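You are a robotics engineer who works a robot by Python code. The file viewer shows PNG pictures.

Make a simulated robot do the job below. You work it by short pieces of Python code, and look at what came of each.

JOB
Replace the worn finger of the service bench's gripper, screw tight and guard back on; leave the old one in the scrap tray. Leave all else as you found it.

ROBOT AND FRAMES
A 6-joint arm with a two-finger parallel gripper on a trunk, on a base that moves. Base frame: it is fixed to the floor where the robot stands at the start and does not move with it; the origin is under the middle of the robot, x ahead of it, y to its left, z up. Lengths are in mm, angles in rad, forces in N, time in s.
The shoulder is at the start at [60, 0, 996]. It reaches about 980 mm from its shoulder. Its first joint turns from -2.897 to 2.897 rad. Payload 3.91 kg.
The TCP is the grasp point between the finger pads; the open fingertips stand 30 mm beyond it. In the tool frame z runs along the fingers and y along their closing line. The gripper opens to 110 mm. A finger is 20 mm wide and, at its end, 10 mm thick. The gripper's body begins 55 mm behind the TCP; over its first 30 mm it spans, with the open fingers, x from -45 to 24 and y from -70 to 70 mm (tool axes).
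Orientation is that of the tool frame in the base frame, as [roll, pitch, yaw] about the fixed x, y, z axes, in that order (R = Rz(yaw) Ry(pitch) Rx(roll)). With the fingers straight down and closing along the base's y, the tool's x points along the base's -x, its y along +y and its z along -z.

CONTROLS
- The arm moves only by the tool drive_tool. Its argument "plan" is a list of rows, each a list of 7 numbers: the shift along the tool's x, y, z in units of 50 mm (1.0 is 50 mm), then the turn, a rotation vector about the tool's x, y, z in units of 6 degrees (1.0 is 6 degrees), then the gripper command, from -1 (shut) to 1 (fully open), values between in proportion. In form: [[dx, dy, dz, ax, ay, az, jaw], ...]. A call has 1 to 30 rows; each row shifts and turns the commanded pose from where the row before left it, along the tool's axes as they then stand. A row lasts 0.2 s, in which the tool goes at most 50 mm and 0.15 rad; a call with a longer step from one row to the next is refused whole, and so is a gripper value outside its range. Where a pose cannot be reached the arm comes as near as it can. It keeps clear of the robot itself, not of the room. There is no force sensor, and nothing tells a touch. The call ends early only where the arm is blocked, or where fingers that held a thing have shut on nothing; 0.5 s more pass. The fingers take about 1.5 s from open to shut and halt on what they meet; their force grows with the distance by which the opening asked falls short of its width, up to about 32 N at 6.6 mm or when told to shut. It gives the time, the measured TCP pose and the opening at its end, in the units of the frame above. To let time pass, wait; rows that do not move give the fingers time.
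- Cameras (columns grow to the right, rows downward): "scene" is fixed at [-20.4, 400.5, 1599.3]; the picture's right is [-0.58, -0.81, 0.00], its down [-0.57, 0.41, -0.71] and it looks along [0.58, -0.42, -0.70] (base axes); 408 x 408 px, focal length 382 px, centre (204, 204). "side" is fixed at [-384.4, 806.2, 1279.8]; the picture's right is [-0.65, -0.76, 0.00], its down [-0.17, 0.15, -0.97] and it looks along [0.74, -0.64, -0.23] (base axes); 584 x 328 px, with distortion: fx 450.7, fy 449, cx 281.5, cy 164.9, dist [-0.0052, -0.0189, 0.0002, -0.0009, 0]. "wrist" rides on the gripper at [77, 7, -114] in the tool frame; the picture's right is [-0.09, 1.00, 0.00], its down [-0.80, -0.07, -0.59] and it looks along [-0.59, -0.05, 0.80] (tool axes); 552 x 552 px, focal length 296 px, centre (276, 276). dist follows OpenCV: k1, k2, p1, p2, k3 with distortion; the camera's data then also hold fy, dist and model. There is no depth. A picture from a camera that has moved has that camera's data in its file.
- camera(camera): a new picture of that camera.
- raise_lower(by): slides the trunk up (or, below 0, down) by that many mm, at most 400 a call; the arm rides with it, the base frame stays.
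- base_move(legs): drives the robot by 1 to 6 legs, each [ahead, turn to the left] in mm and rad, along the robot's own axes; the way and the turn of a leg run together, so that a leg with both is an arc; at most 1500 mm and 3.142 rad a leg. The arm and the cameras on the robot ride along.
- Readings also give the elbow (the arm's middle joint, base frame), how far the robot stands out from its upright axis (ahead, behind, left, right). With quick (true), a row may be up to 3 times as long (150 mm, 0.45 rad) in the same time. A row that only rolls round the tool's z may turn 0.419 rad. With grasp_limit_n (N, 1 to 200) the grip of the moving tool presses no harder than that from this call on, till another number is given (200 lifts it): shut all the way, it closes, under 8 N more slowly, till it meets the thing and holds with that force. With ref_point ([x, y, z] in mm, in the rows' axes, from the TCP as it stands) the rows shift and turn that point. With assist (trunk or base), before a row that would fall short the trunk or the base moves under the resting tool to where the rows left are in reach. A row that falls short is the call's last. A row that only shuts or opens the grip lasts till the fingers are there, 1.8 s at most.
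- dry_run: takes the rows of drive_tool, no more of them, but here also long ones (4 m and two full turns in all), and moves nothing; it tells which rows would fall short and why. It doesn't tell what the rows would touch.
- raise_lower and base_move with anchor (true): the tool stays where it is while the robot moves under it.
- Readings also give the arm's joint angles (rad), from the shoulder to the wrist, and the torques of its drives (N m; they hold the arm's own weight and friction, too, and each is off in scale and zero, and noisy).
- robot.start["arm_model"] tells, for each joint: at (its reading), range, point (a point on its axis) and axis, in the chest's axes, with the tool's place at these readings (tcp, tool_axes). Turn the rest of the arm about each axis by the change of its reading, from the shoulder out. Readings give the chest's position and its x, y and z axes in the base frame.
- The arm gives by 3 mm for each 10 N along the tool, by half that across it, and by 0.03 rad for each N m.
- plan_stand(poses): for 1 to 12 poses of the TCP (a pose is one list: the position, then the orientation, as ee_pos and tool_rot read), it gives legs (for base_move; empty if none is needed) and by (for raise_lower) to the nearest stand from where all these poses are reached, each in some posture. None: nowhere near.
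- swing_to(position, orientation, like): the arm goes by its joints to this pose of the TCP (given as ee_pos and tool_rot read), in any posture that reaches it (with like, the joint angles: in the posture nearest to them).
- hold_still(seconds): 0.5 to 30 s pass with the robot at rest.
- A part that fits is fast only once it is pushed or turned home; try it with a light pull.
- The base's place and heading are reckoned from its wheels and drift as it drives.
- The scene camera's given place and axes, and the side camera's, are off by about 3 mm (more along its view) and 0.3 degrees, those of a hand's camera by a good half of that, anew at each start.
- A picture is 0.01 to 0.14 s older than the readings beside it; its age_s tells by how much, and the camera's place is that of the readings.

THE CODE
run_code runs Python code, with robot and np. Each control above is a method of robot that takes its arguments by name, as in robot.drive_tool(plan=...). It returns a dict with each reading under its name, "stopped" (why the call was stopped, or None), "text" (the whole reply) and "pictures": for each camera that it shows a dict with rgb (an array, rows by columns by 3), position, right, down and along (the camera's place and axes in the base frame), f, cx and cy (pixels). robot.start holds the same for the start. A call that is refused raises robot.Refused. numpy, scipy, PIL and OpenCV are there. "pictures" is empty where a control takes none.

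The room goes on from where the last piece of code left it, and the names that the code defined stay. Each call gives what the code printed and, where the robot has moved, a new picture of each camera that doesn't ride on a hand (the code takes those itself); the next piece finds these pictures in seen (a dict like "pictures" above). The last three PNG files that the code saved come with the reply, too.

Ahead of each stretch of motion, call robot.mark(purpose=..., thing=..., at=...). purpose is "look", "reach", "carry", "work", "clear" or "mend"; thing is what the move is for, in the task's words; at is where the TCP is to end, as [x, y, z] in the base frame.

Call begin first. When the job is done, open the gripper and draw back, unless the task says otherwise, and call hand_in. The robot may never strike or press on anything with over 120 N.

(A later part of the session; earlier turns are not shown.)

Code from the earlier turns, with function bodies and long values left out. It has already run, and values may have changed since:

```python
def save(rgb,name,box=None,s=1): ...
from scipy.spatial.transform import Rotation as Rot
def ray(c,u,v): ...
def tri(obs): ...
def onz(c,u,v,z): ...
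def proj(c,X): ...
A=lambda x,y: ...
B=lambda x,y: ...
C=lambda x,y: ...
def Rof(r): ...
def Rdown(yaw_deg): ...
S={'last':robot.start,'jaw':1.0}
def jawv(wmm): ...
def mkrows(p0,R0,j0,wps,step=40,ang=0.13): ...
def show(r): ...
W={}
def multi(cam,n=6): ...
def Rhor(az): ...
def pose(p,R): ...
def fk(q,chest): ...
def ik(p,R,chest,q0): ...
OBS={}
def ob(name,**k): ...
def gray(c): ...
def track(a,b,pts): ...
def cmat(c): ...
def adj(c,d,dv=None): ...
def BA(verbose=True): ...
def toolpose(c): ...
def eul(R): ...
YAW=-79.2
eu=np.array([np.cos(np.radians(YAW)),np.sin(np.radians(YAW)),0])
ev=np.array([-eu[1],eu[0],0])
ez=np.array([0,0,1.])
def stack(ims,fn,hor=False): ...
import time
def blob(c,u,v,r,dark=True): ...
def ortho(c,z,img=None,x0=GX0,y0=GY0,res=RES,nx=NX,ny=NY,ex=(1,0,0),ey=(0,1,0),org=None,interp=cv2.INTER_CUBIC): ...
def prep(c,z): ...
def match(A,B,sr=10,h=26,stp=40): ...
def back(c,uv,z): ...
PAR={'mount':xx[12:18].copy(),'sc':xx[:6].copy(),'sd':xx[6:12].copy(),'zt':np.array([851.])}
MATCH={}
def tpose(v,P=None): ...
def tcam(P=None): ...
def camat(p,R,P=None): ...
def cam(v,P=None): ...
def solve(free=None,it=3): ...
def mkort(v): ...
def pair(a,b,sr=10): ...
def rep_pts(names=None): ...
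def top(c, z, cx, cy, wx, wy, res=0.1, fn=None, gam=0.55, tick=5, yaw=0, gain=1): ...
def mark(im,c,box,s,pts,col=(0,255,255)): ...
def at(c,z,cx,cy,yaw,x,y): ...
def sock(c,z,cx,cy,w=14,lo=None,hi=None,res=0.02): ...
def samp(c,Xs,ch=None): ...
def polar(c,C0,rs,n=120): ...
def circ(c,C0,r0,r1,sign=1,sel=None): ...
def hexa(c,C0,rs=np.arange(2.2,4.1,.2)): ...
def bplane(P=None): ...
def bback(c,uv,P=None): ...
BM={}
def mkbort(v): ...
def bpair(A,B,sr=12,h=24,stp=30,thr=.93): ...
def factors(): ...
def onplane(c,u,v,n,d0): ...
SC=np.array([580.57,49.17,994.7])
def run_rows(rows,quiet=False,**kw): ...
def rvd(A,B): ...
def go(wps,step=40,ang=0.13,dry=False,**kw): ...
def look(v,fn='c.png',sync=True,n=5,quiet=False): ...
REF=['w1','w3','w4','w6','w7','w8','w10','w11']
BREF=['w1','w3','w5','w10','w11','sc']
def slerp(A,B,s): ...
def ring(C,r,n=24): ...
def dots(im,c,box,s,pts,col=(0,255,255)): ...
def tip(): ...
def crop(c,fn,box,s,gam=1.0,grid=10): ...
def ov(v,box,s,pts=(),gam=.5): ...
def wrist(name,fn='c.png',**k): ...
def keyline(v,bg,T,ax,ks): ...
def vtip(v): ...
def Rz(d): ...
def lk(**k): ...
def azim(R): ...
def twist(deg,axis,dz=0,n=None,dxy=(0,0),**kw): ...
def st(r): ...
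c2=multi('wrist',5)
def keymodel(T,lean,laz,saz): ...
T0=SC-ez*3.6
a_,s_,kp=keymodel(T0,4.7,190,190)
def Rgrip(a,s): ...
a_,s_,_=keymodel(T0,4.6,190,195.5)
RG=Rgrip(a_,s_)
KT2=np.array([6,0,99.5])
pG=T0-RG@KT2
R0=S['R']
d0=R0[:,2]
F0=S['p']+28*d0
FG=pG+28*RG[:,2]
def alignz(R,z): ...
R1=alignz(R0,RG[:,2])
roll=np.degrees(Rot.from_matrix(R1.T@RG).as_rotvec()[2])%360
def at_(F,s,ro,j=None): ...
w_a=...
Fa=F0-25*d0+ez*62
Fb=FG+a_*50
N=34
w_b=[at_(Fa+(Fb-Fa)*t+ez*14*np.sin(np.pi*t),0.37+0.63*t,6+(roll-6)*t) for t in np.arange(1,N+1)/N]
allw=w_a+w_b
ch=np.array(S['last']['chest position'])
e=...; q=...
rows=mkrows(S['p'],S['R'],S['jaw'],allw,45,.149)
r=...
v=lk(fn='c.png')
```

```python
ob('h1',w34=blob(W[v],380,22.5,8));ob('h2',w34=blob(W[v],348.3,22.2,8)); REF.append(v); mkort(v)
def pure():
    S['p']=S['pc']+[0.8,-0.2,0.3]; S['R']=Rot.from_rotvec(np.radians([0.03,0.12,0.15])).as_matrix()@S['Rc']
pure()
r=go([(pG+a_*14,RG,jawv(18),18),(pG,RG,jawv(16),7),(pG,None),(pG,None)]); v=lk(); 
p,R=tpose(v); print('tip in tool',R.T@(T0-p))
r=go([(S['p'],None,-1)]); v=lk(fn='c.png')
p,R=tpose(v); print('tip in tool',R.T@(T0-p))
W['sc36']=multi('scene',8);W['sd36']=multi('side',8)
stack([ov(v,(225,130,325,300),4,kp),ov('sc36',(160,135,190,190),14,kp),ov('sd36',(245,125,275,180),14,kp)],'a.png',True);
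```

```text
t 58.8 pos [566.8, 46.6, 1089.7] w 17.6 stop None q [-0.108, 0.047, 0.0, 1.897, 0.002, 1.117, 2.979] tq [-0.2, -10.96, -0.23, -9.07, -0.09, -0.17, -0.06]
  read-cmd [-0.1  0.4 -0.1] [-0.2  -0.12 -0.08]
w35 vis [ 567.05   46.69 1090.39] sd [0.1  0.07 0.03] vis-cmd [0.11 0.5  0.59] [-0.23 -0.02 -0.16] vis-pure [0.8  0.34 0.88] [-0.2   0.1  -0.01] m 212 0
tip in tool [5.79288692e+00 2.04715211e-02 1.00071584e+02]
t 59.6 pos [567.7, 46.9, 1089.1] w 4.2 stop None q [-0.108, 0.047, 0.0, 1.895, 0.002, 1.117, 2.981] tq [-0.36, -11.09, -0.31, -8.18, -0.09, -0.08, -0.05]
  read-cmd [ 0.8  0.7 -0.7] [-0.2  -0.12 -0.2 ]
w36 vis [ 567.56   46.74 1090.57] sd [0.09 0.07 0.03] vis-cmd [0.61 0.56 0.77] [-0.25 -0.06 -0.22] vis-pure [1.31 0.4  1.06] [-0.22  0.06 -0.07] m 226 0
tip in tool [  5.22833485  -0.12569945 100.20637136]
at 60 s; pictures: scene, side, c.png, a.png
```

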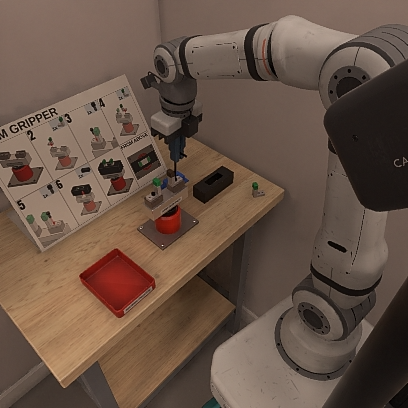

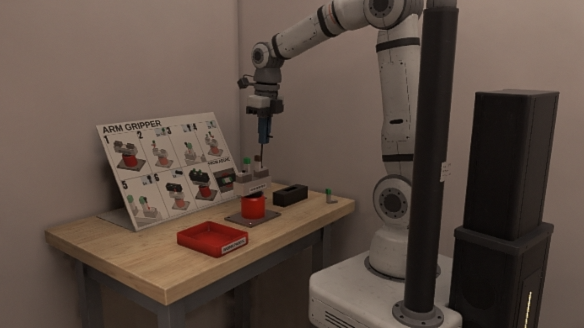

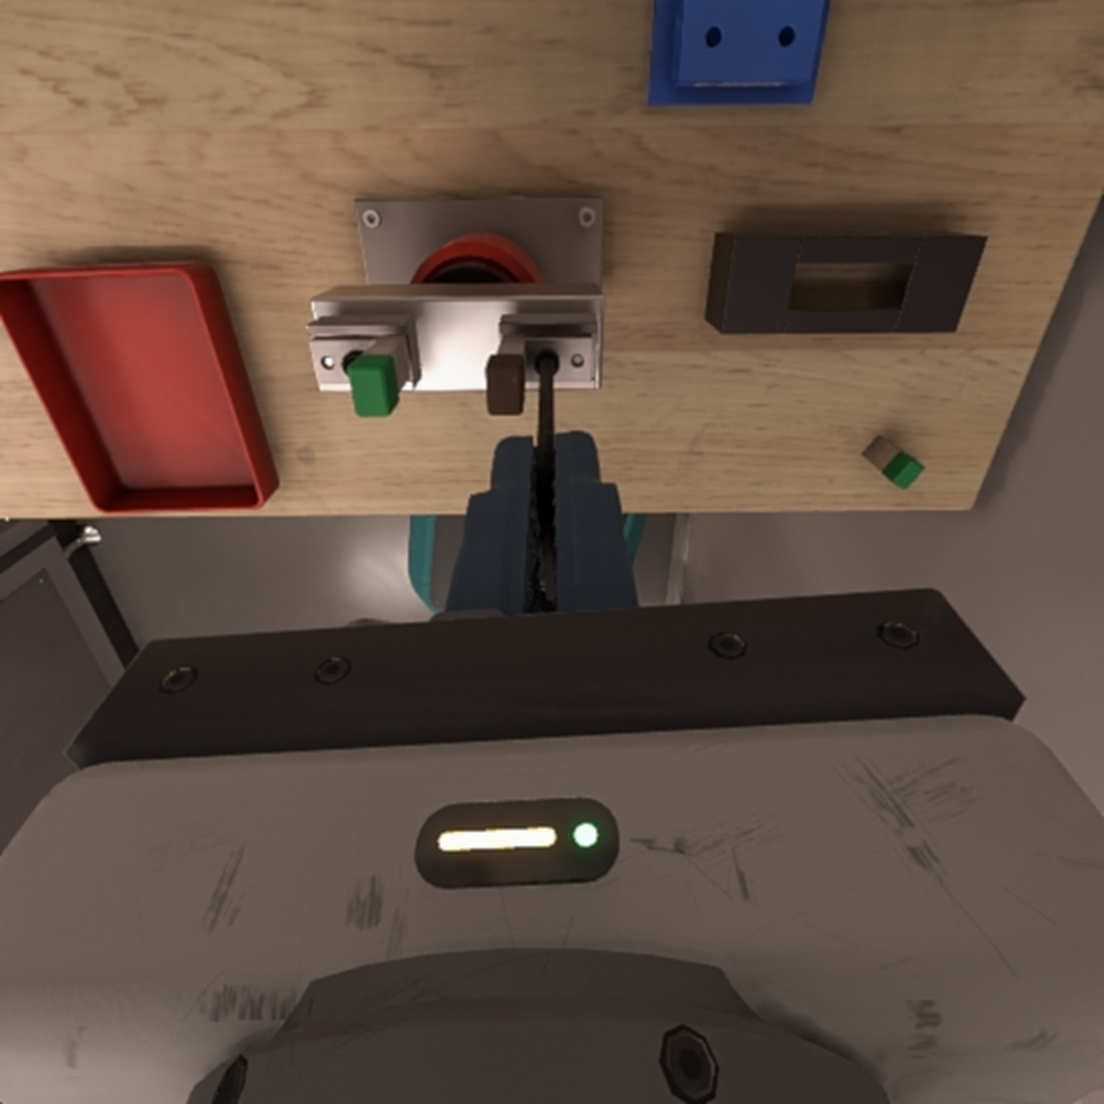

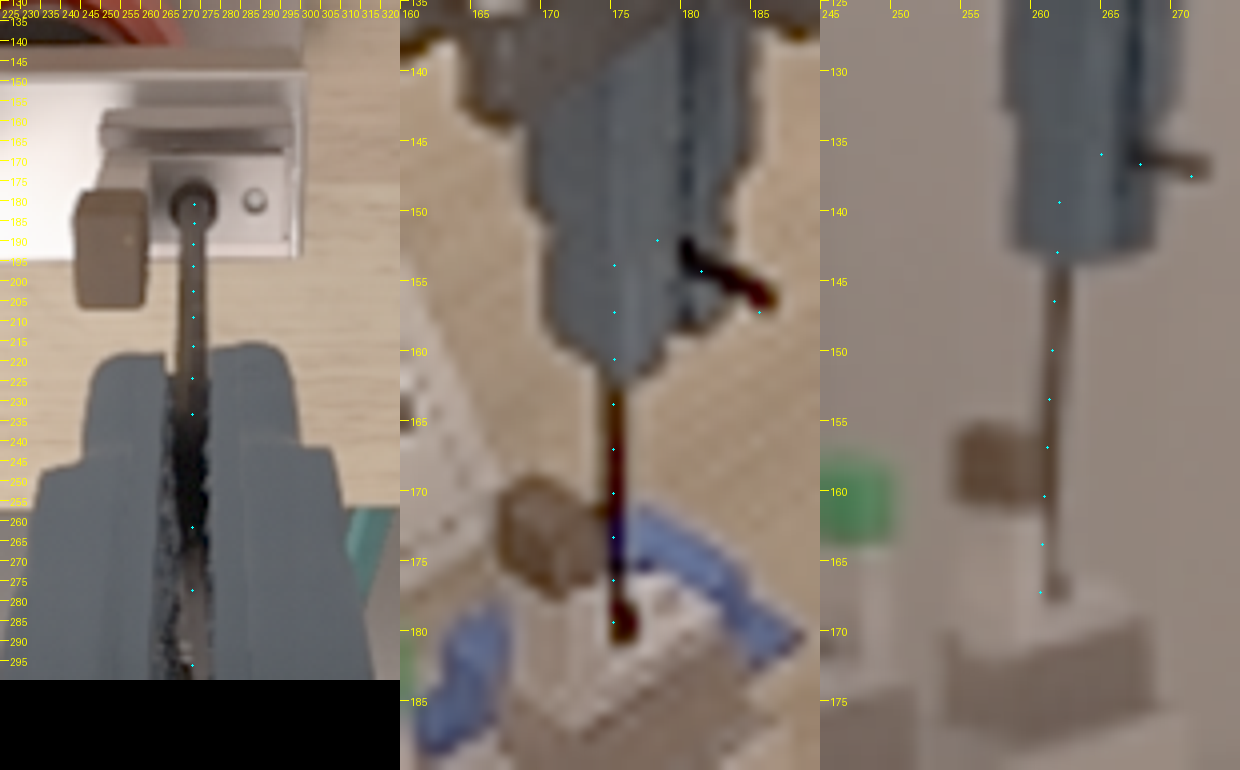

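```python
KT=np.array([5.3,0,100.2]); 
def kpose(T,yaw): R=Rdown(yaw); return (np.array(T)-R@KT,R)
def yawof(R): return np.degrees(np.arctan2(R[1,0],R[0,0]))%360
def st(r,fn=None):
    v=lk(quiet=True,fn=fn); d=vtip(v)-SC; print(v,'t',r['time_s'],'tip',d.round(2),'cmd',(tip()-SC).round(2),'yaw %.1f'%yawof(tpose(v)[1]),rvd(tpose(v)[1],S['R']),'tq',r['joint torques'],'w',r['width'],r['stopped'] or ''); return v,d
robot.mark(purpose='work',thing='screw',at=list(kpose(T0,320)[0]))
Tc=T0+[-0.2,-0.2,-1.2]; yaw=20
r=go([kpose(Tc,yaw)],ang=.04,quiet=True); v,d=st(r)
for i in range(3):
    yaw+=6; r=go([kpose(Tc,yaw)],ang=.06,quiet=True); v,d=st(r)
    if r['width']>5.5: break
```

```text
w37 t 60.7 tip [-0.42 -0.25 -3.7 ] cmd [-0.2 -0.2 -4.8] yaw 19.7 [-0.24 -0.11 -0.35] tq [-0.21, -11.59, -0.17, -7.65, -0.1, -0.13, -0.18] w 4.2 
w38 t 61.4 tip [-0.26 -0.34 -3.78] cmd [-0.2 -0.2 -4.8] yaw 24.9 [-0.16  0.11 -1.11] tq [0.01, -11.17, -0.2, -8.02, 0.01, -0.2, -0.11] w 4.2 
w39 t 62.1 tip [-0.35 -0.29 -3.87] cmd [-0.2 -0.2 -4.8] yaw 29.9 [-0.19  0.16 -2.14] tq [-0.93, -11.17, -0.08, -7.78, -0.04, 0.07, -0.02] w 4.2 
w40 t 62.7 tip [-0.25 -0.41 -3.86] cmd [-0.2 -0.2 -4.8] yaw 35.9 [-0.3   0.16 -2.05] tq [-0.24, -10.63, -0.17, -8.44, -0.22, -0.13, 0.0] w 4.2
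at 63 s; pictures: scene, side
```

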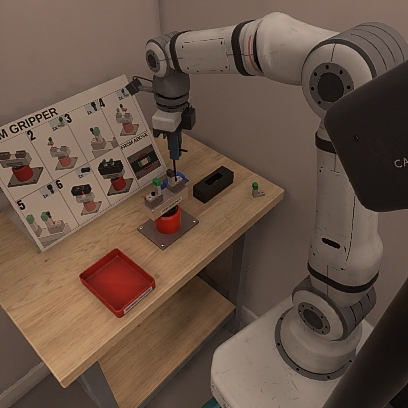

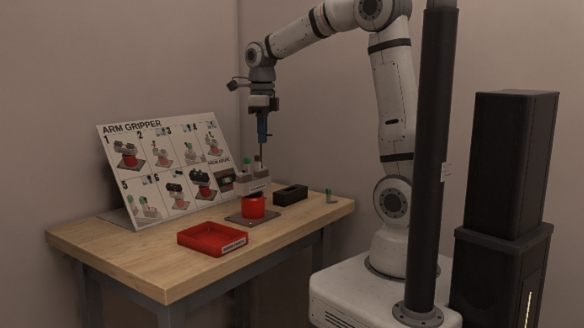

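```python
def turn(T1,y0,y1,stepdeg=8.4,T0_=None,**kw):
    n=int(np.ceil(abs(y1-y0)/stepdeg)); Ta=tip() if T0_ is None else T0_
    wps=[kpose(Ta+(T1-Ta)*(i+1)/n,y0+(y1-y0)*(i+1)/n) for i in range(n)]
    for i in range(0,n,30):
        r=go(wps[i:i+30],ang=np.radians(stepdeg)+.02,quiet=True,**kw)
        if r['stopped']: break
    return r
r=turn(Tc,yaw,80); yaw=80; v,d=st(r)
if r['width']<5:
    try:
        r=turn(Tc+ez*.3,yaw,200,15); FAST=True
    except robot.Refused as e:
        print(e); FAST=False; r=turn(Tc+ez*.3,yaw,200)
    yaw=200; v,d=st(r,'c.png')
```

```text
w41 t 64.0 tip [ 0.18 -0.49 -3.72] cmd [-0.2 -0.2 -4.8] yaw 79.2 [-0.17 -0.1  -0.81] tq [0.52, -10.7, -0.28, -8.29, -0.24, -0.08, -0.02] w 4.2 
w42 t 66.1 tip [ 0.34  0.21 -3.39] cmd [-0.2 -0.2 -4.5] yaw 199.6 [-0.1   0.17 -0.39] tq [0.33, -12.11, -0.19, -7.53, -0.07, -0.11, -0.07] w 4.2
at 66 s; pictures: scene, side, c.png
```

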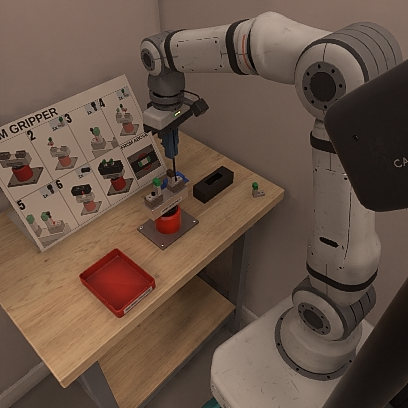

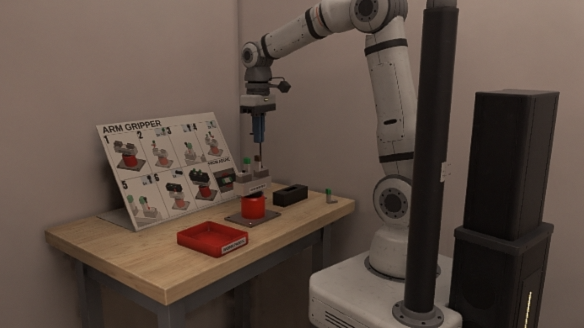

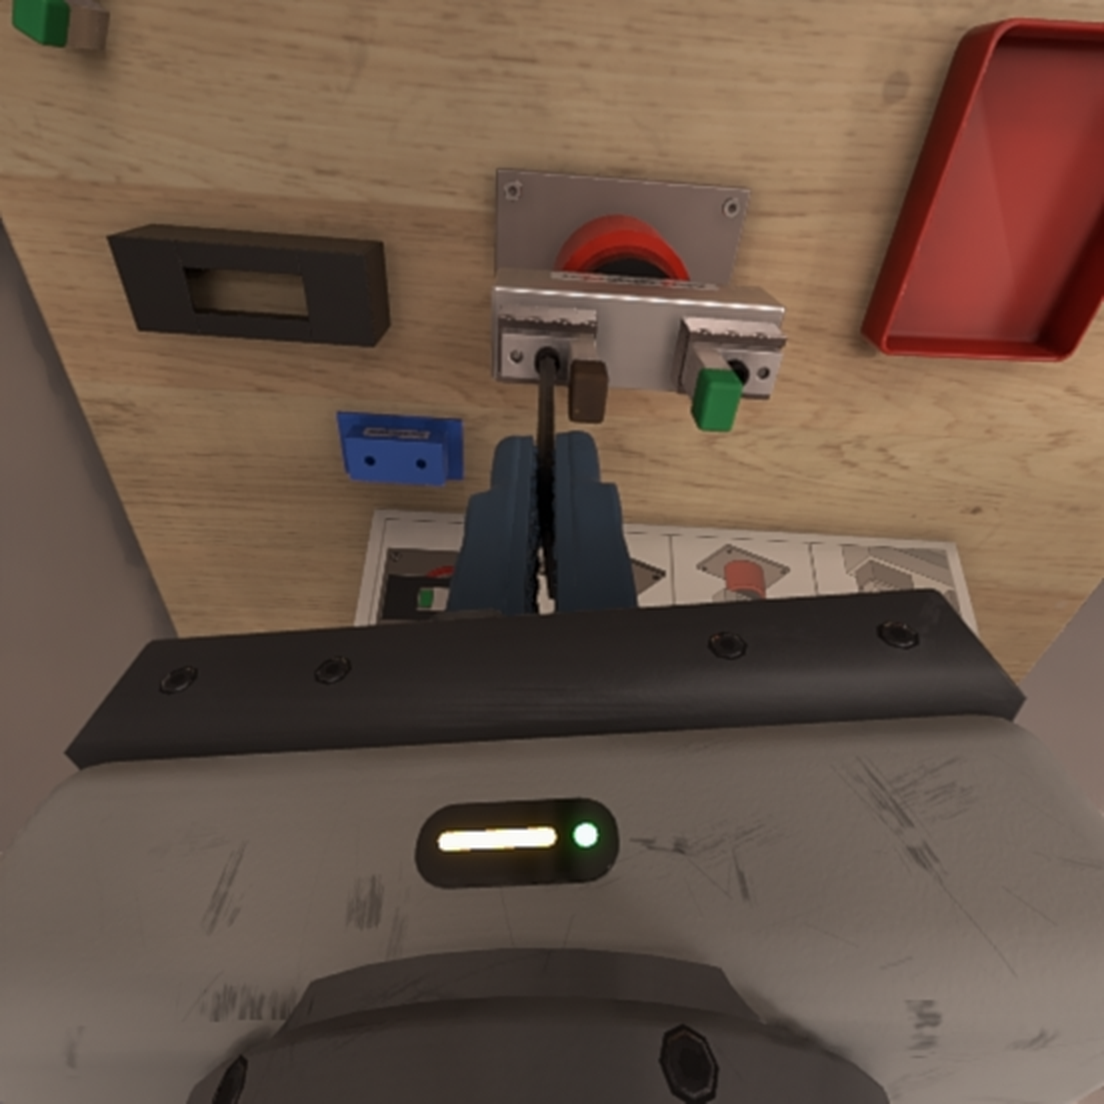

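```python
ob('h1',w42=blob(W[v],185,230.3,5));ob('h2',w42=blob(W[v],210.6,232,5)); REF.append(v); mkort(v)
KT=np.array([5.72,-0.15,100.2])
try: r=turn(T0+ez*(-0.2),yaw,328,22); SD=22
except robot.Refused as e:
    print(e); SD=15; r=turn(T0+ez*(-0.2),yaw,328,15)
yaw=328; v,d=st(r)
H=0.85   # how far the screw has risen
def windback(y0,y1,H,up=2.4,end=1.6):
    Tu=SC+ez*(H+up); sg=np.sign(y1-y0); n=int(np.ceil((abs(y1-y0)-8)/SD))
    wps=[kpose((tip()+Tu)/2,y0+sg*5),kpose(Tu,y0+sg*7),kpose(Tu,y0+sg*8)]+[kpose(Tu+ez*(end-up)*(i+1)/n,y0+sg*8+(y1-y0-sg*8)*(i+1)/n) for i in range(n)]
    return go(wps,ang=.41,quiet=True)
r=windback(328,21,H); yaw=21; v,d=st(r)
crop(cam(v),'a.png',(245,160,305,215),14,.5,5);
```

```text
row 1 steps farther than a row can; nothing moved
w43 t 68.3 tip [ 0.1   0.06 -3.02] cmd [ 0.  -0.  -3.8] yaw 327.4 [-0.04  0.33 -0.63] tq [-0.36, -11.87, -0.2, -9.58, -0.48, -0.44, -0.03] w 4.2 
w44 t 73.4 tip [-0.08 -0.59  3.34] cmd [0.   0.   2.45] yaw 21.0 [-0.08  0.16  0.04] tq [-0.29, -12.12, -0.19, -9.57, -0.13, -0.01, -0.05] w 4.2
at 73 s; pictures: scene, side, a.png
```

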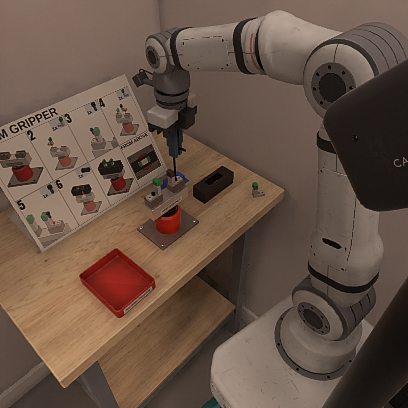

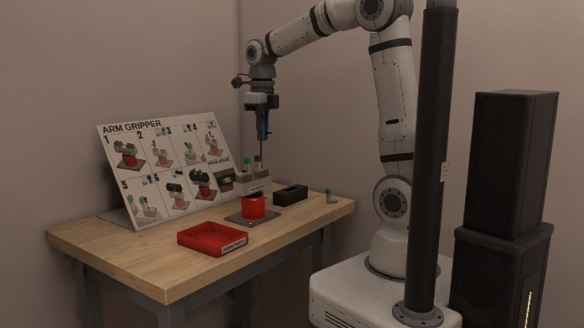

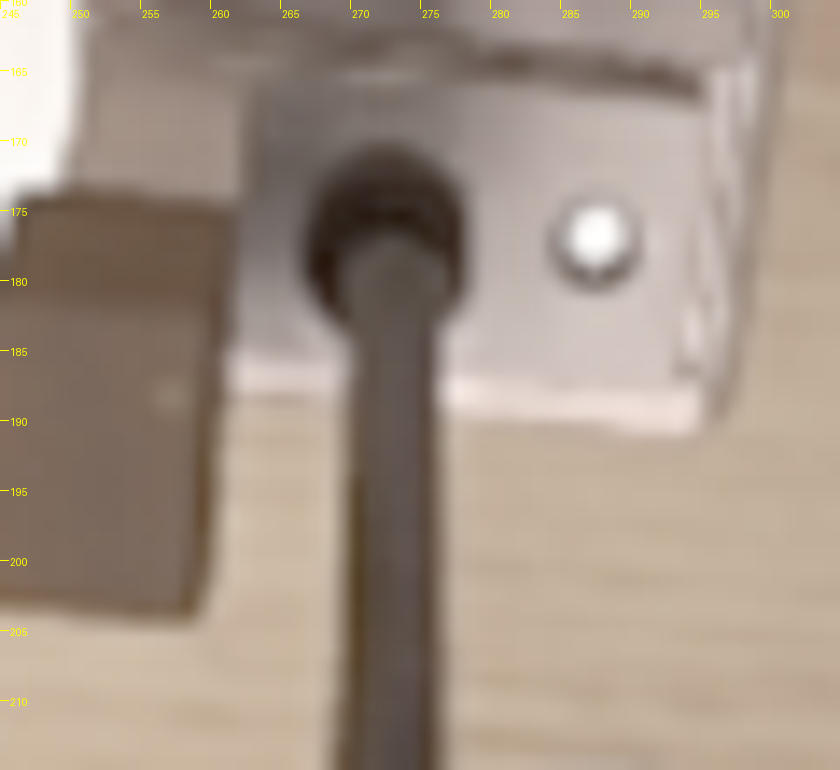

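```python
def insert(d,H,yaw,press=1.0):
    t=tip(); off=-0.7*d*[1,1,0]; T1=t+off; T1[2]=SC[2]+H-0.2; T2=T1.copy(); T2[2]=SC[2]+H-3.9-press
    r=go([kpose(T1,yaw),(*kpose(T2,yaw),None,1.7)],quiet=True); return st(r)
v,d=insert(d,H,yaw)
```

```text
w45 t 74.4 tip [-0.03  0.11 -2.77] cmd [ 0.06  0.41 -4.05] yaw 20.8 [-0.19  0.22 -0.15] tq [0.12, -12.69, -0.19, -8.95, 0.09, -0.17, -0.09] w 4.2
at 74 s; pictures: scene, side
```

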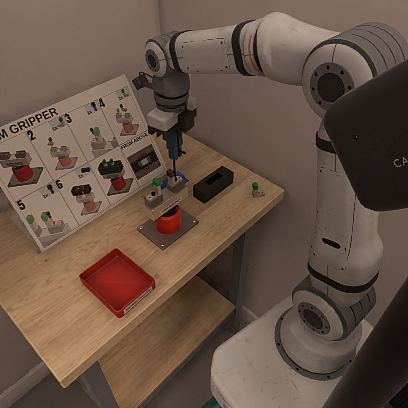

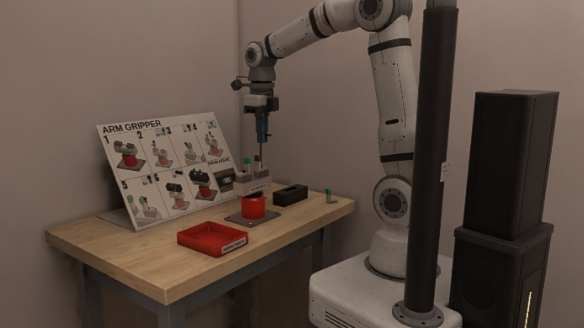

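```python
TOT=328-21
def stroke_out():
    global H,TOT,yaw,v,d
    r=turn(SC+ez*(H+0.83-3.9-1.3),21,328,15); yaw=328; TOT+=300; v,d=st(r)
    H1=d[2]+3.87; print('   turned',TOT,'risen',round(H1,2),'expected',round(TOT/360,2)); ok=abs(H1-TOT/360)<0.35 and r['width']<4.8 and not r['stopped']
    H=TOT/360 if ok else H1; return ok
def reseat():
    global yaw,v,d
    r=windback(328,21,H); yaw=21; v,d=st(r); v,d=insert(d,H,yaw,1.2); return d[2]<H-2.8
for i in range(3):
    if not stroke_out(): break
    if not reseat(): print('not in'); break
W['sdx']=multi('side',6);W['scx']=multi('scene',6)
stack([ov(v,(245,160,305,215),10),ov('scx',(160,150,190,190),14),ov('sdx',(245,140,275,180),14)],'a.png',True);
```

```text
w46 t 79.1 tip [-0.09  0.01 -2.24] cmd [ 0.    0.   -3.52] yaw 327.5 [-0.04  0.11 -0.53] tq [-0.57, -11.29, -0.13, -7.99, -0.21, -0.12, -0.01] w 4.2 
   turned 607 risen 1.63 expected 1.69
w47 t 84.2 tip [-0.02  0.04  4.14] cmd [ 0.   -0.    3.29] yaw 20.8 [-0.19  0.09 -0.19] tq [-0.2, -12.22, -0.16, -9.7, -0.16, 0.05, -0.11] w 4.2 
w48 t 85.2 tip [-0.03 -0.11 -2.14] cmd [ 0.01 -0.03 -3.41] yaw 20.9 [-0.25  0.21 -0.06] tq [-0.21, -12.11, -0.22, -8.61, -0.01, -0.26, -0.09] w 4.2 
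w49 t 90.0 tip [-0.07 -0.02 -1.41] cmd [ 0.    0.   -2.68] yaw 327.8 [-0.14 -0.01 -0.16] tq [0.18, -11.58, -0.3, -7.83, 0.0, -0.11, -0.1] w 4.2 
   turned 907 risen 2.46 expected 2.52
w50 t 95.0 tip [-0.19 -0.43  4.76] cmd [ 0.   -0.    4.12] yaw 21.3 [-0.2   0.08  0.28] tq [0.17, -12.25, -0.09, -9.39, 0.0, -0.02, -0.05] w 4.2 
w51 t 96.1 tip [-0.01 -0.16 -1.05] cmd [ 0.14  0.3  -2.58] yaw 20.9 [-0.16  0.31 -0.14] tq [-0.8, -12.82, -0.13, -9.22, -0.23, -0.29, -0.01] w 4.2 
w52 t 100.9 tip [ 0.16  0.14 -0.6 ] cmd [ 0.   -0.   -1.85] yaw 327.7 [-0.26 -0.13 -0.29] tq [0.13, -10.73, -0.26, -8.31, -0.08, -0.03, -0.06] w 4.2 
   turned 1207 risen 3.27 expected 3.35
w53 t 105.8 tip [ 0.22 -0.03  5.65] cmd [ 0.   -0.    4.95] yaw 21.6 [-0.34  0.05  0.55] tq [-0.05, -12.72, -0.03, -9.64, -0.04, 0.09, -0.09] w 4.2 
w54 t 106.9 tip [ 0.02 -0.19 -0.04] cmd [-0.16  0.02 -1.75] yaw 21.0 [-0.11  0.02  0.01] tq [0.33, -12.29, -0.26, -8.99, -0.31, 0.27, -0.05] w 4.2
at 107 s; pictures: scene, side, a.png
```

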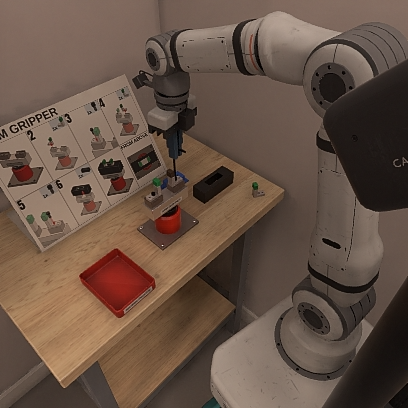

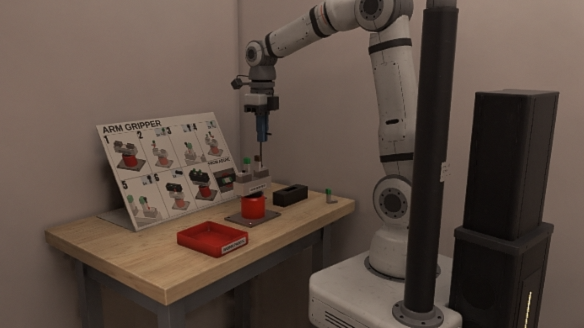

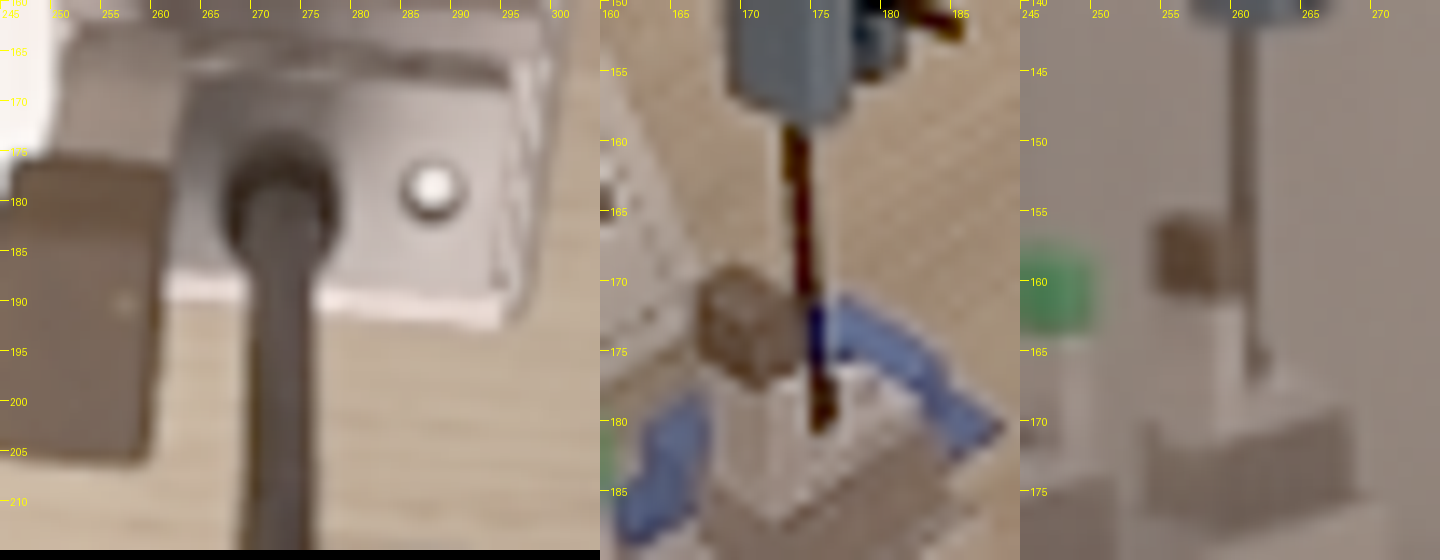

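```python
for i in range(4):
    if not stroke_out(): break
    if not reseat(): print('not in'); break
W['sdx']=multi('side',6);W['scx']=multi('scene',6)
stack([ov(v,(245,160,305,215),10),ov('scx',(160,150,190,190),14),ov('sdx',(245,140,275,180),14)],'a.png',True);
```

```text
w55 t 111.6 tip [ 0.1  -0.07  0.1 ] cmd [ 0.   -0.   -1.02] yaw 327.7 [-0.31  0.15 -0.32] tq [-0.31, -11.67, -0.15, -9.32, -0.05, 0.11, 0.0] w 4.2 
   turned 1507 risen 3.97 expected 4.19
w56 t 116.7 tip [-0.47 -0.27  7.75] cmd [ 0.   -0.    5.79] yaw 20.9 [-0.05  0.2  -0.12] tq [-0.55, -11.47, -0.22, -9.31, -0.14, -0.14, -0.1] w 4.2 
w57 t 117.9 tip [ 0.12 -0.06  0.74] cmd [ 0.33  0.19 -0.91] yaw 21.0 [-0.07  0.24  0.01] tq [-0.31, -12.08, -0.1, -8.87, -0.09, -0.1, -0.05] w 4.2 
w58 t 122.5 tip [-0.01 -0.15  0.58] cmd [ 0.   -0.   -0.18] yaw 327.5 [-0.02  0.05 -0.46] tq [0.18, -12.92, -0.08, -8.97, -0.07, -0.07, 0.02] w 4.2 
   turned 1807 risen 4.45 expected 5.02
at 123 s; pictures: scene, side, a.png
```

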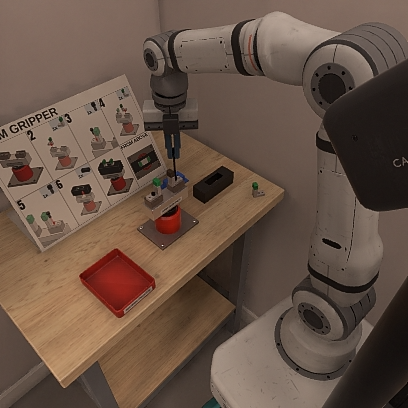

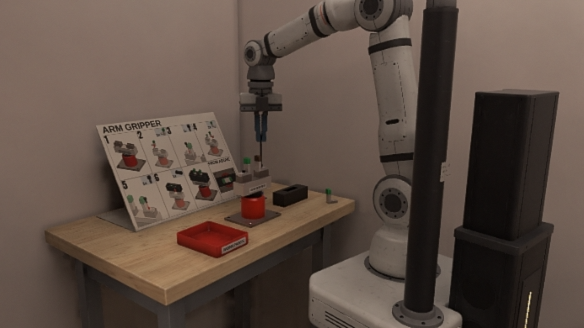

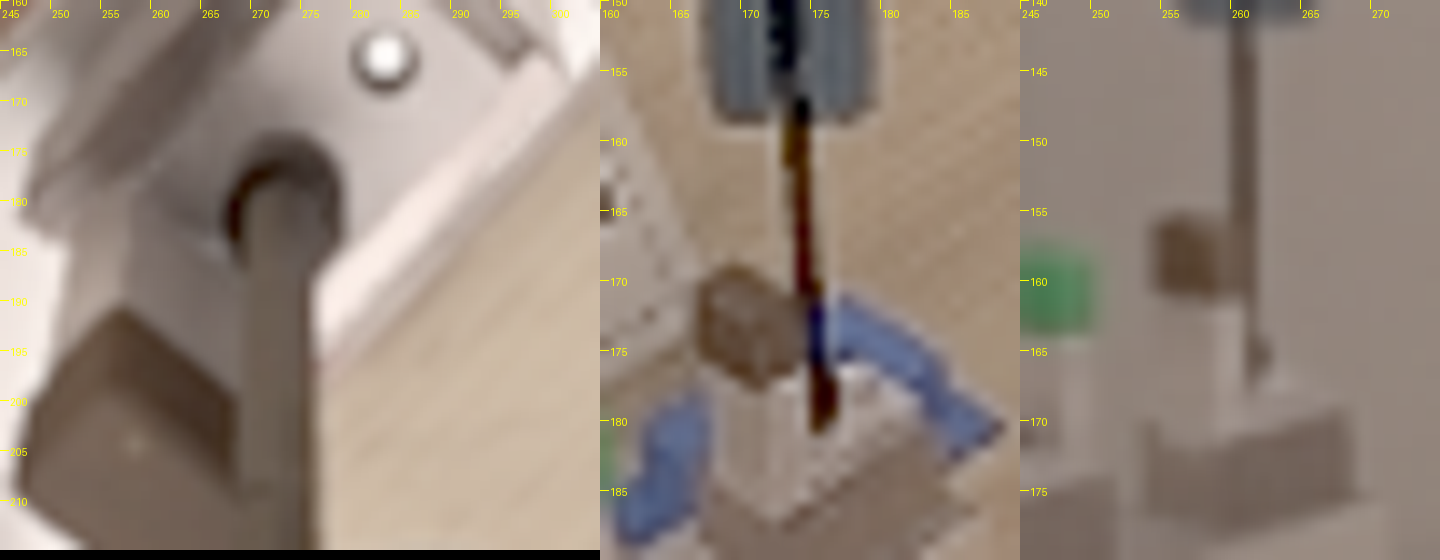

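```python
def bigsolve():
    keep=set(REF+BREF+['w0','w2','w9','w12','w13','w22'])|{u for o in OBS.values() for u in o}
    global MATCH,BM
    M0,B0=MATCH,BM
    MATCH={k:m for k,m in M0.items() if set(k)<=keep}; BM={k:m for k,m in B0.items() if set(k)<=keep}
    s=solve([k for k in PAR if k[0]!='v' or k[1:] in keep]); MATCH,BM=M0,B0
    solve([k for k in PAR if k[0]=='v' and k[1:] not in keep],it=2)
    for a in REF: mkort(a)
    for a in BREF: mkbort(a)
    print(PAR['zt'],PAR['mount'][:3].round(2),np.degrees(PAR['mount'][3:]).round(2))
solve(['ph1','ph2']); rep_pts(['h1','h2'])
H1,H2=PAR['ph1'].copy(),PAR['ph2'].copy()
print(circ(cam('w3'),H1,2,4.5),circ(cam('w4'),H2,2,4.5))
robot.mark(purpose='carry',thing='hex key',at=list(kpose(H2-ez*12,281)[0]))
t=tip()
r=go([kpose(t+ez*3,323),kpose(t+ez*7,321),kpose(t+ez*14+[2,-2,0],320),kpose(t+ez*18+[25,-15,0],313),kpose([665,8,975],297),kpose(H2+[-6,2,45],285),(*kpose(H2+ez*12,281),None,18),(*kpose(H2+ez*2.5,281),None,5)],step=30,quiet=True)
v=lk(fn='c.png'); d=vtip(v)-H2; print(d)
W['sdx']=multi('side',6);W['scx']=multi('scene',6)
stack([ov(v,(245,160,305,215),10,ring(H2,3.2)+[vtip(v)]),ov('scx',(160,150,190,190),14),ov('sdx',(245,140,275,180),14)],'a.png',True);
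```

```text
h1 [707.71 -34.61 874.18] {'w3': 0.2, 'w1': 0.1, 'w2': 0.2, 'w6': 0.2, 'w7': 0.1, 'w10': 0.2, 'w34': 0.1, 'w42': 0.1}
h2 [701.81  -3.19 874.23] {'w3': 0.2, 'w1': 0.1, 'w2': 0.2, 'w4': 0.0, 'w5': 0.1, 'w10': 0.2, 'w34': 0.1, 'w42': 0.1}
(array([707.78, -34.55, 874.18]), np.float64(3.44)) (array([701.87,  -3.19, 874.23]), np.float64(3.51))
w59 vis [699.46   1.13 978.48] sd [0.05 0.07 0.05] vis-cmd [-1.12 -1.27  1.55] [-0.14  0.17 -0.08] vis-pure [-0.54 -1.02  1.53] [-0.11  0.29  0.07] m 86 60
[-1.42937824 -1.52174232  4.05646158]
at 126 s; pictures: scene, side, c.png, a.png
```

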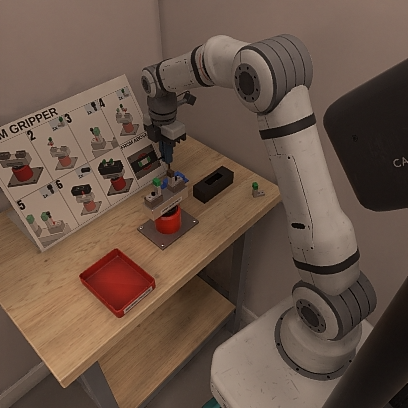

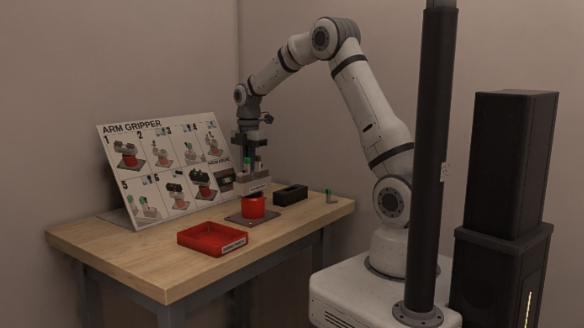

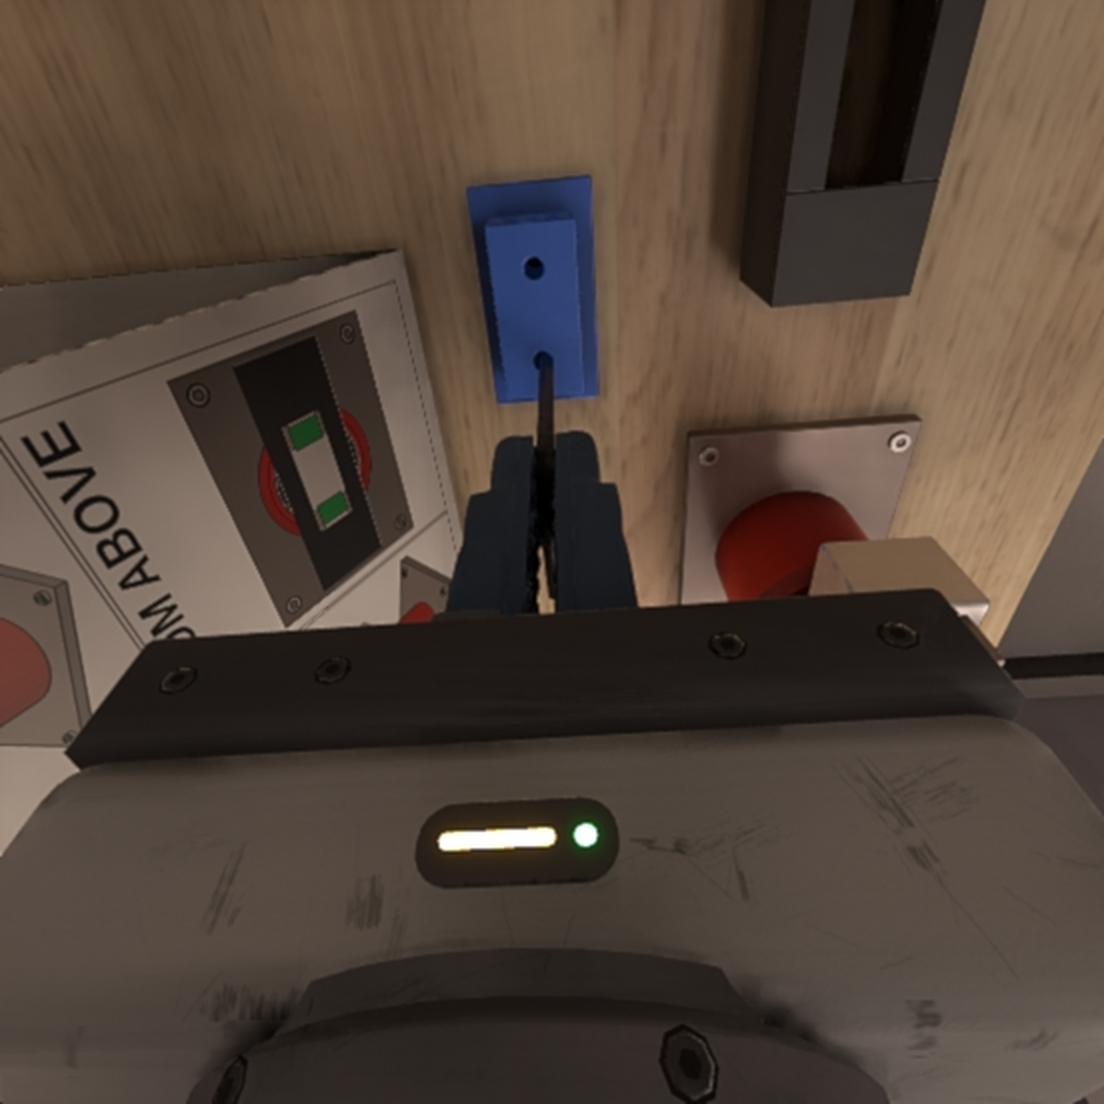

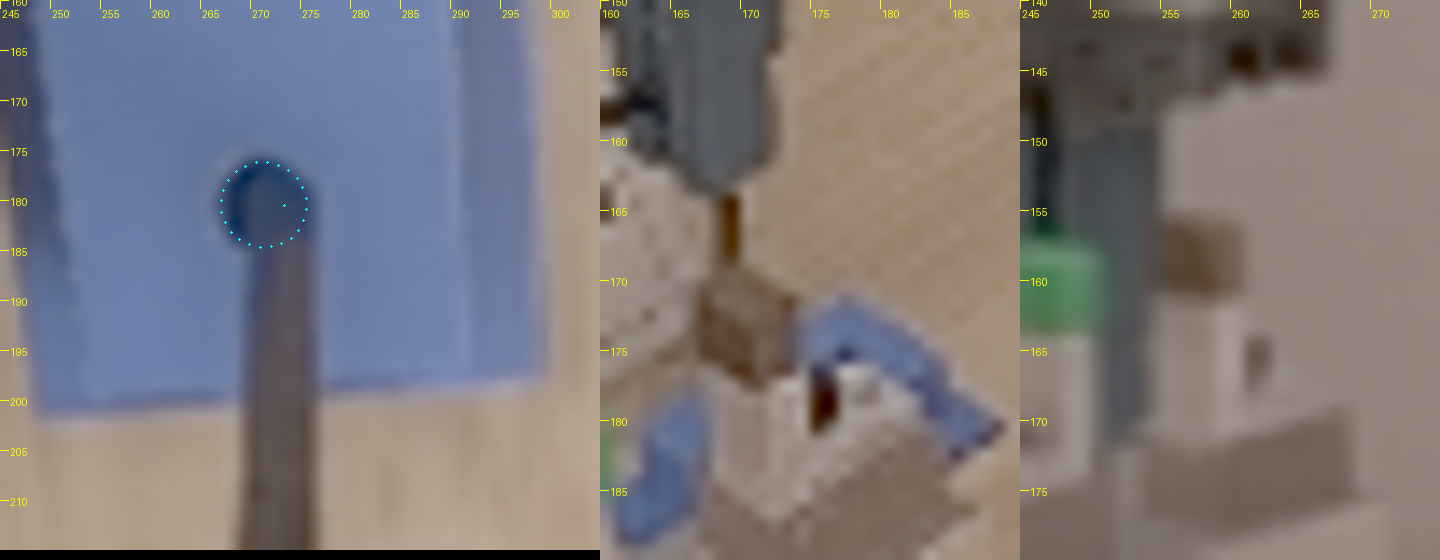

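```python
def sth(r,ref,fn=None):
    v=lk(quiet=True,fn=fn); d=vtip(v)-ref; print(v,'t',r['time_s'],'tip',d.round(2),'cmd',(tip()-ref).round(2),'yaw %.1f'%yawof(tpose(v)[1]),rvd(tpose(v)[1],S['R']),'tq',r['joint torques'],'w',r['width'],r['stopped'] or ''); return v,d
def mv(dp,step=2,**k): return go([(S['p']+np.array(dp,float),None,None,step)],quiet=True,**k)
r=mv([-.7*d[0],-.7*d[1],-2.4]); v,d=sth(r,H2)
r=go([(S['p']+[-.7*d[0],-.7*d[1],-1.2],None),(S['p']+[-.7*d[0],-.7*d[1],-5],None,None,2)],quiet=True); v,d=sth(r,H2)
if d[2]<-2:
    for dz in (-7,-4,-3,-3,-3):
        r=mv([0,0,dz],3); v,d=sth(r,H2)
        if d[2]-(tip()-H2)[2]>1.8: break
```

```text
w60 t 126.5 tip [-0.68  0.84  0.35] cmd [1.   1.07 0.1 ] yaw 281.0 [-0.16  0.21 -0.03] tq [0.07, -19.89, -0.08, -8.98, -0.04, 0.08, -0.09] w 4.2 
w61 t 127.4 tip [ 0.6  -0.07 -3.14] cmd [ 1.48  0.48 -4.9 ] yaw 281.0 [-0.18  0.22 -0.02] tq [-0.56, -20.53, -0.07, -8.53, -0.08, -0.08, -0.03] w 4.2 
w62 t 128.2 tip [ 0.7  -0.5  -9.79] cmd [  1.48   0.48 -11.9 ] yaw 281.0 [-0.13  0.22 -0.03] tq [-0.56, -20.19, -0.19, -9.2, -0.25, -0.04, 0.01] w 4.2
at 128 s; pictures: scene, side
```

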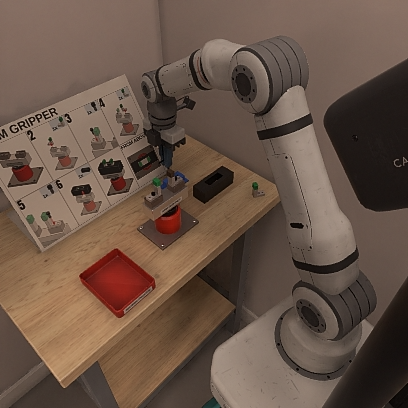

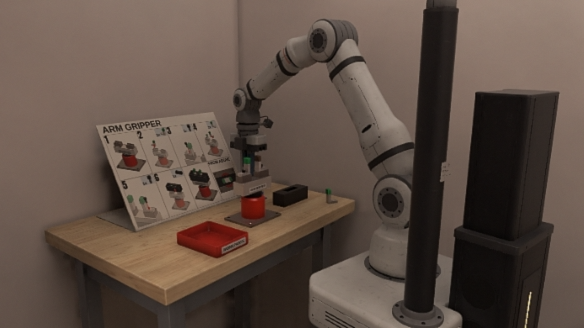

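```python
for i in range(5):
    z0=d[2]; r=mv([-.6*d[0],-.6*d[1],-3],1.5); v,d=sth(r,H2)
    if z0-d[2]<1.5 or r['joint torques'][3]>-7.5: break
```

```text
w63 t 129.1 tip [  0.41   0.45 -13.69] cmd [  1.06   0.78 -14.9 ] yaw 281.0 [-0.19  0.23 -0.02] tq [0.06, -20.33, -0.09, -8.88, -0.05, -0.05, -0.1] w 4.2 
w64 t 129.9 tip [  1.05   0.06 -16.19] cmd [  0.81   0.51 -17.9 ] yaw 281.0 [-0.17  0.2  -0.03] tq [-0.31, -20.02, -0.17, -8.68, -0.08, 0.06, -0.05] w 4.2 
w65 t 130.7 tip [  0.3    0.19 -19.42] cmd [  0.18   0.47 -20.9 ] yaw 281.0 [-0.15  0.18 -0.02] tq [-0.02, -20.49, -0.21, -8.75, -0.01, -0.07, -0.08] w 4.2 
w66 t 131.6 tip [ -0.55  -0.54 -20.5 ] cmd [ -0.     0.36 -23.9 ] yaw 281.0 [ 0.02  0.14 -0.02] tq [-0.31, -17.13, -0.17, -7.16, -0.36, -0.21, -0.01] w 4.2
at 132 s; pictures: scene, side
```

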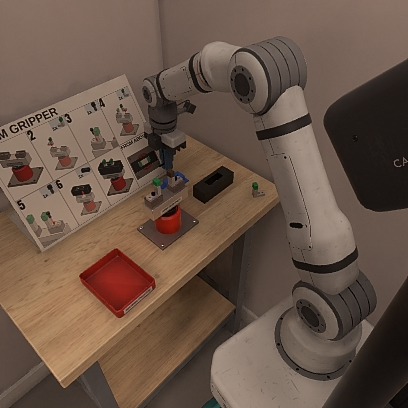

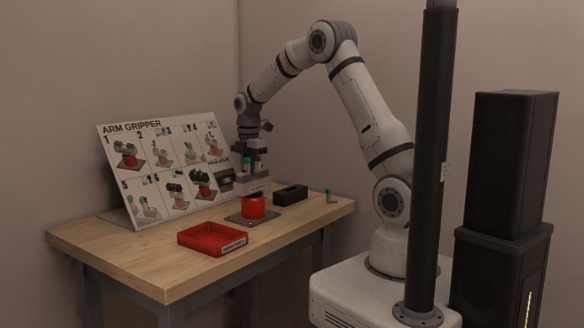

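```python
KPARK=tpose(v)
robot.mark(purpose='clear',thing='hex key',at=list(S['p']+ez*40))
p=S['p']+ez*1.8
go([(p,None),(p,None,jawv(24)),(p+ez*40,None,None,20)],quiet=True)
RY=Rdown(YAW); pS=np.array([*(SC+eu*6)[:2],1021.0])
robot.mark(purpose='reach',thing='screw',at=list(pS))
OFFP=np.array([0.5,-0.15,0.9]); OFFR=[-0.1,0.2,0.12]
def pure():
    S['p']=S['pc']+OFFP; S['R']=Rot.from_rotvec(np.radians(OFFR)).as_matrix()@S['Rc']
pure()
r=go([([675,8,1025],RY),(pS+ez*30+eu*8+ev*25,RY),(pS+ez*18+eu*2,None,None,15),(pS+ez*3,None,None,6)],step=30); v=lk(fn='c.png')
SC4=SC+ez*3.8
ov(v,(225,170,325,290),8,ring(SC4,4.85)).save('a.png')
```

```text
t 135.6 pos [582.4, 44.0, 1023.9] w 24.4 stop None q [-0.099, 0.178, 0.0, 1.923, -0.002, 1.042, -1.662] tq [-0.03, -13.12, -0.26, -8.43, -0.14, -0.07, -0.06]
  read-cmd [ 0.7  0.7 -0.1] [-0.13  0.07  0.13]
w67 vis [ 582.32   43.88 1024.92] sd [0.05 0.06 0.03] vis-cmd [0.63 0.6  0.92] [-0.06  0.16  0.14] vis-pure [1.15 0.26 2.16] [-0.16  0.36  0.26] m 178 176
at 136 s; pictures: scene, side, c.png, a.png
```

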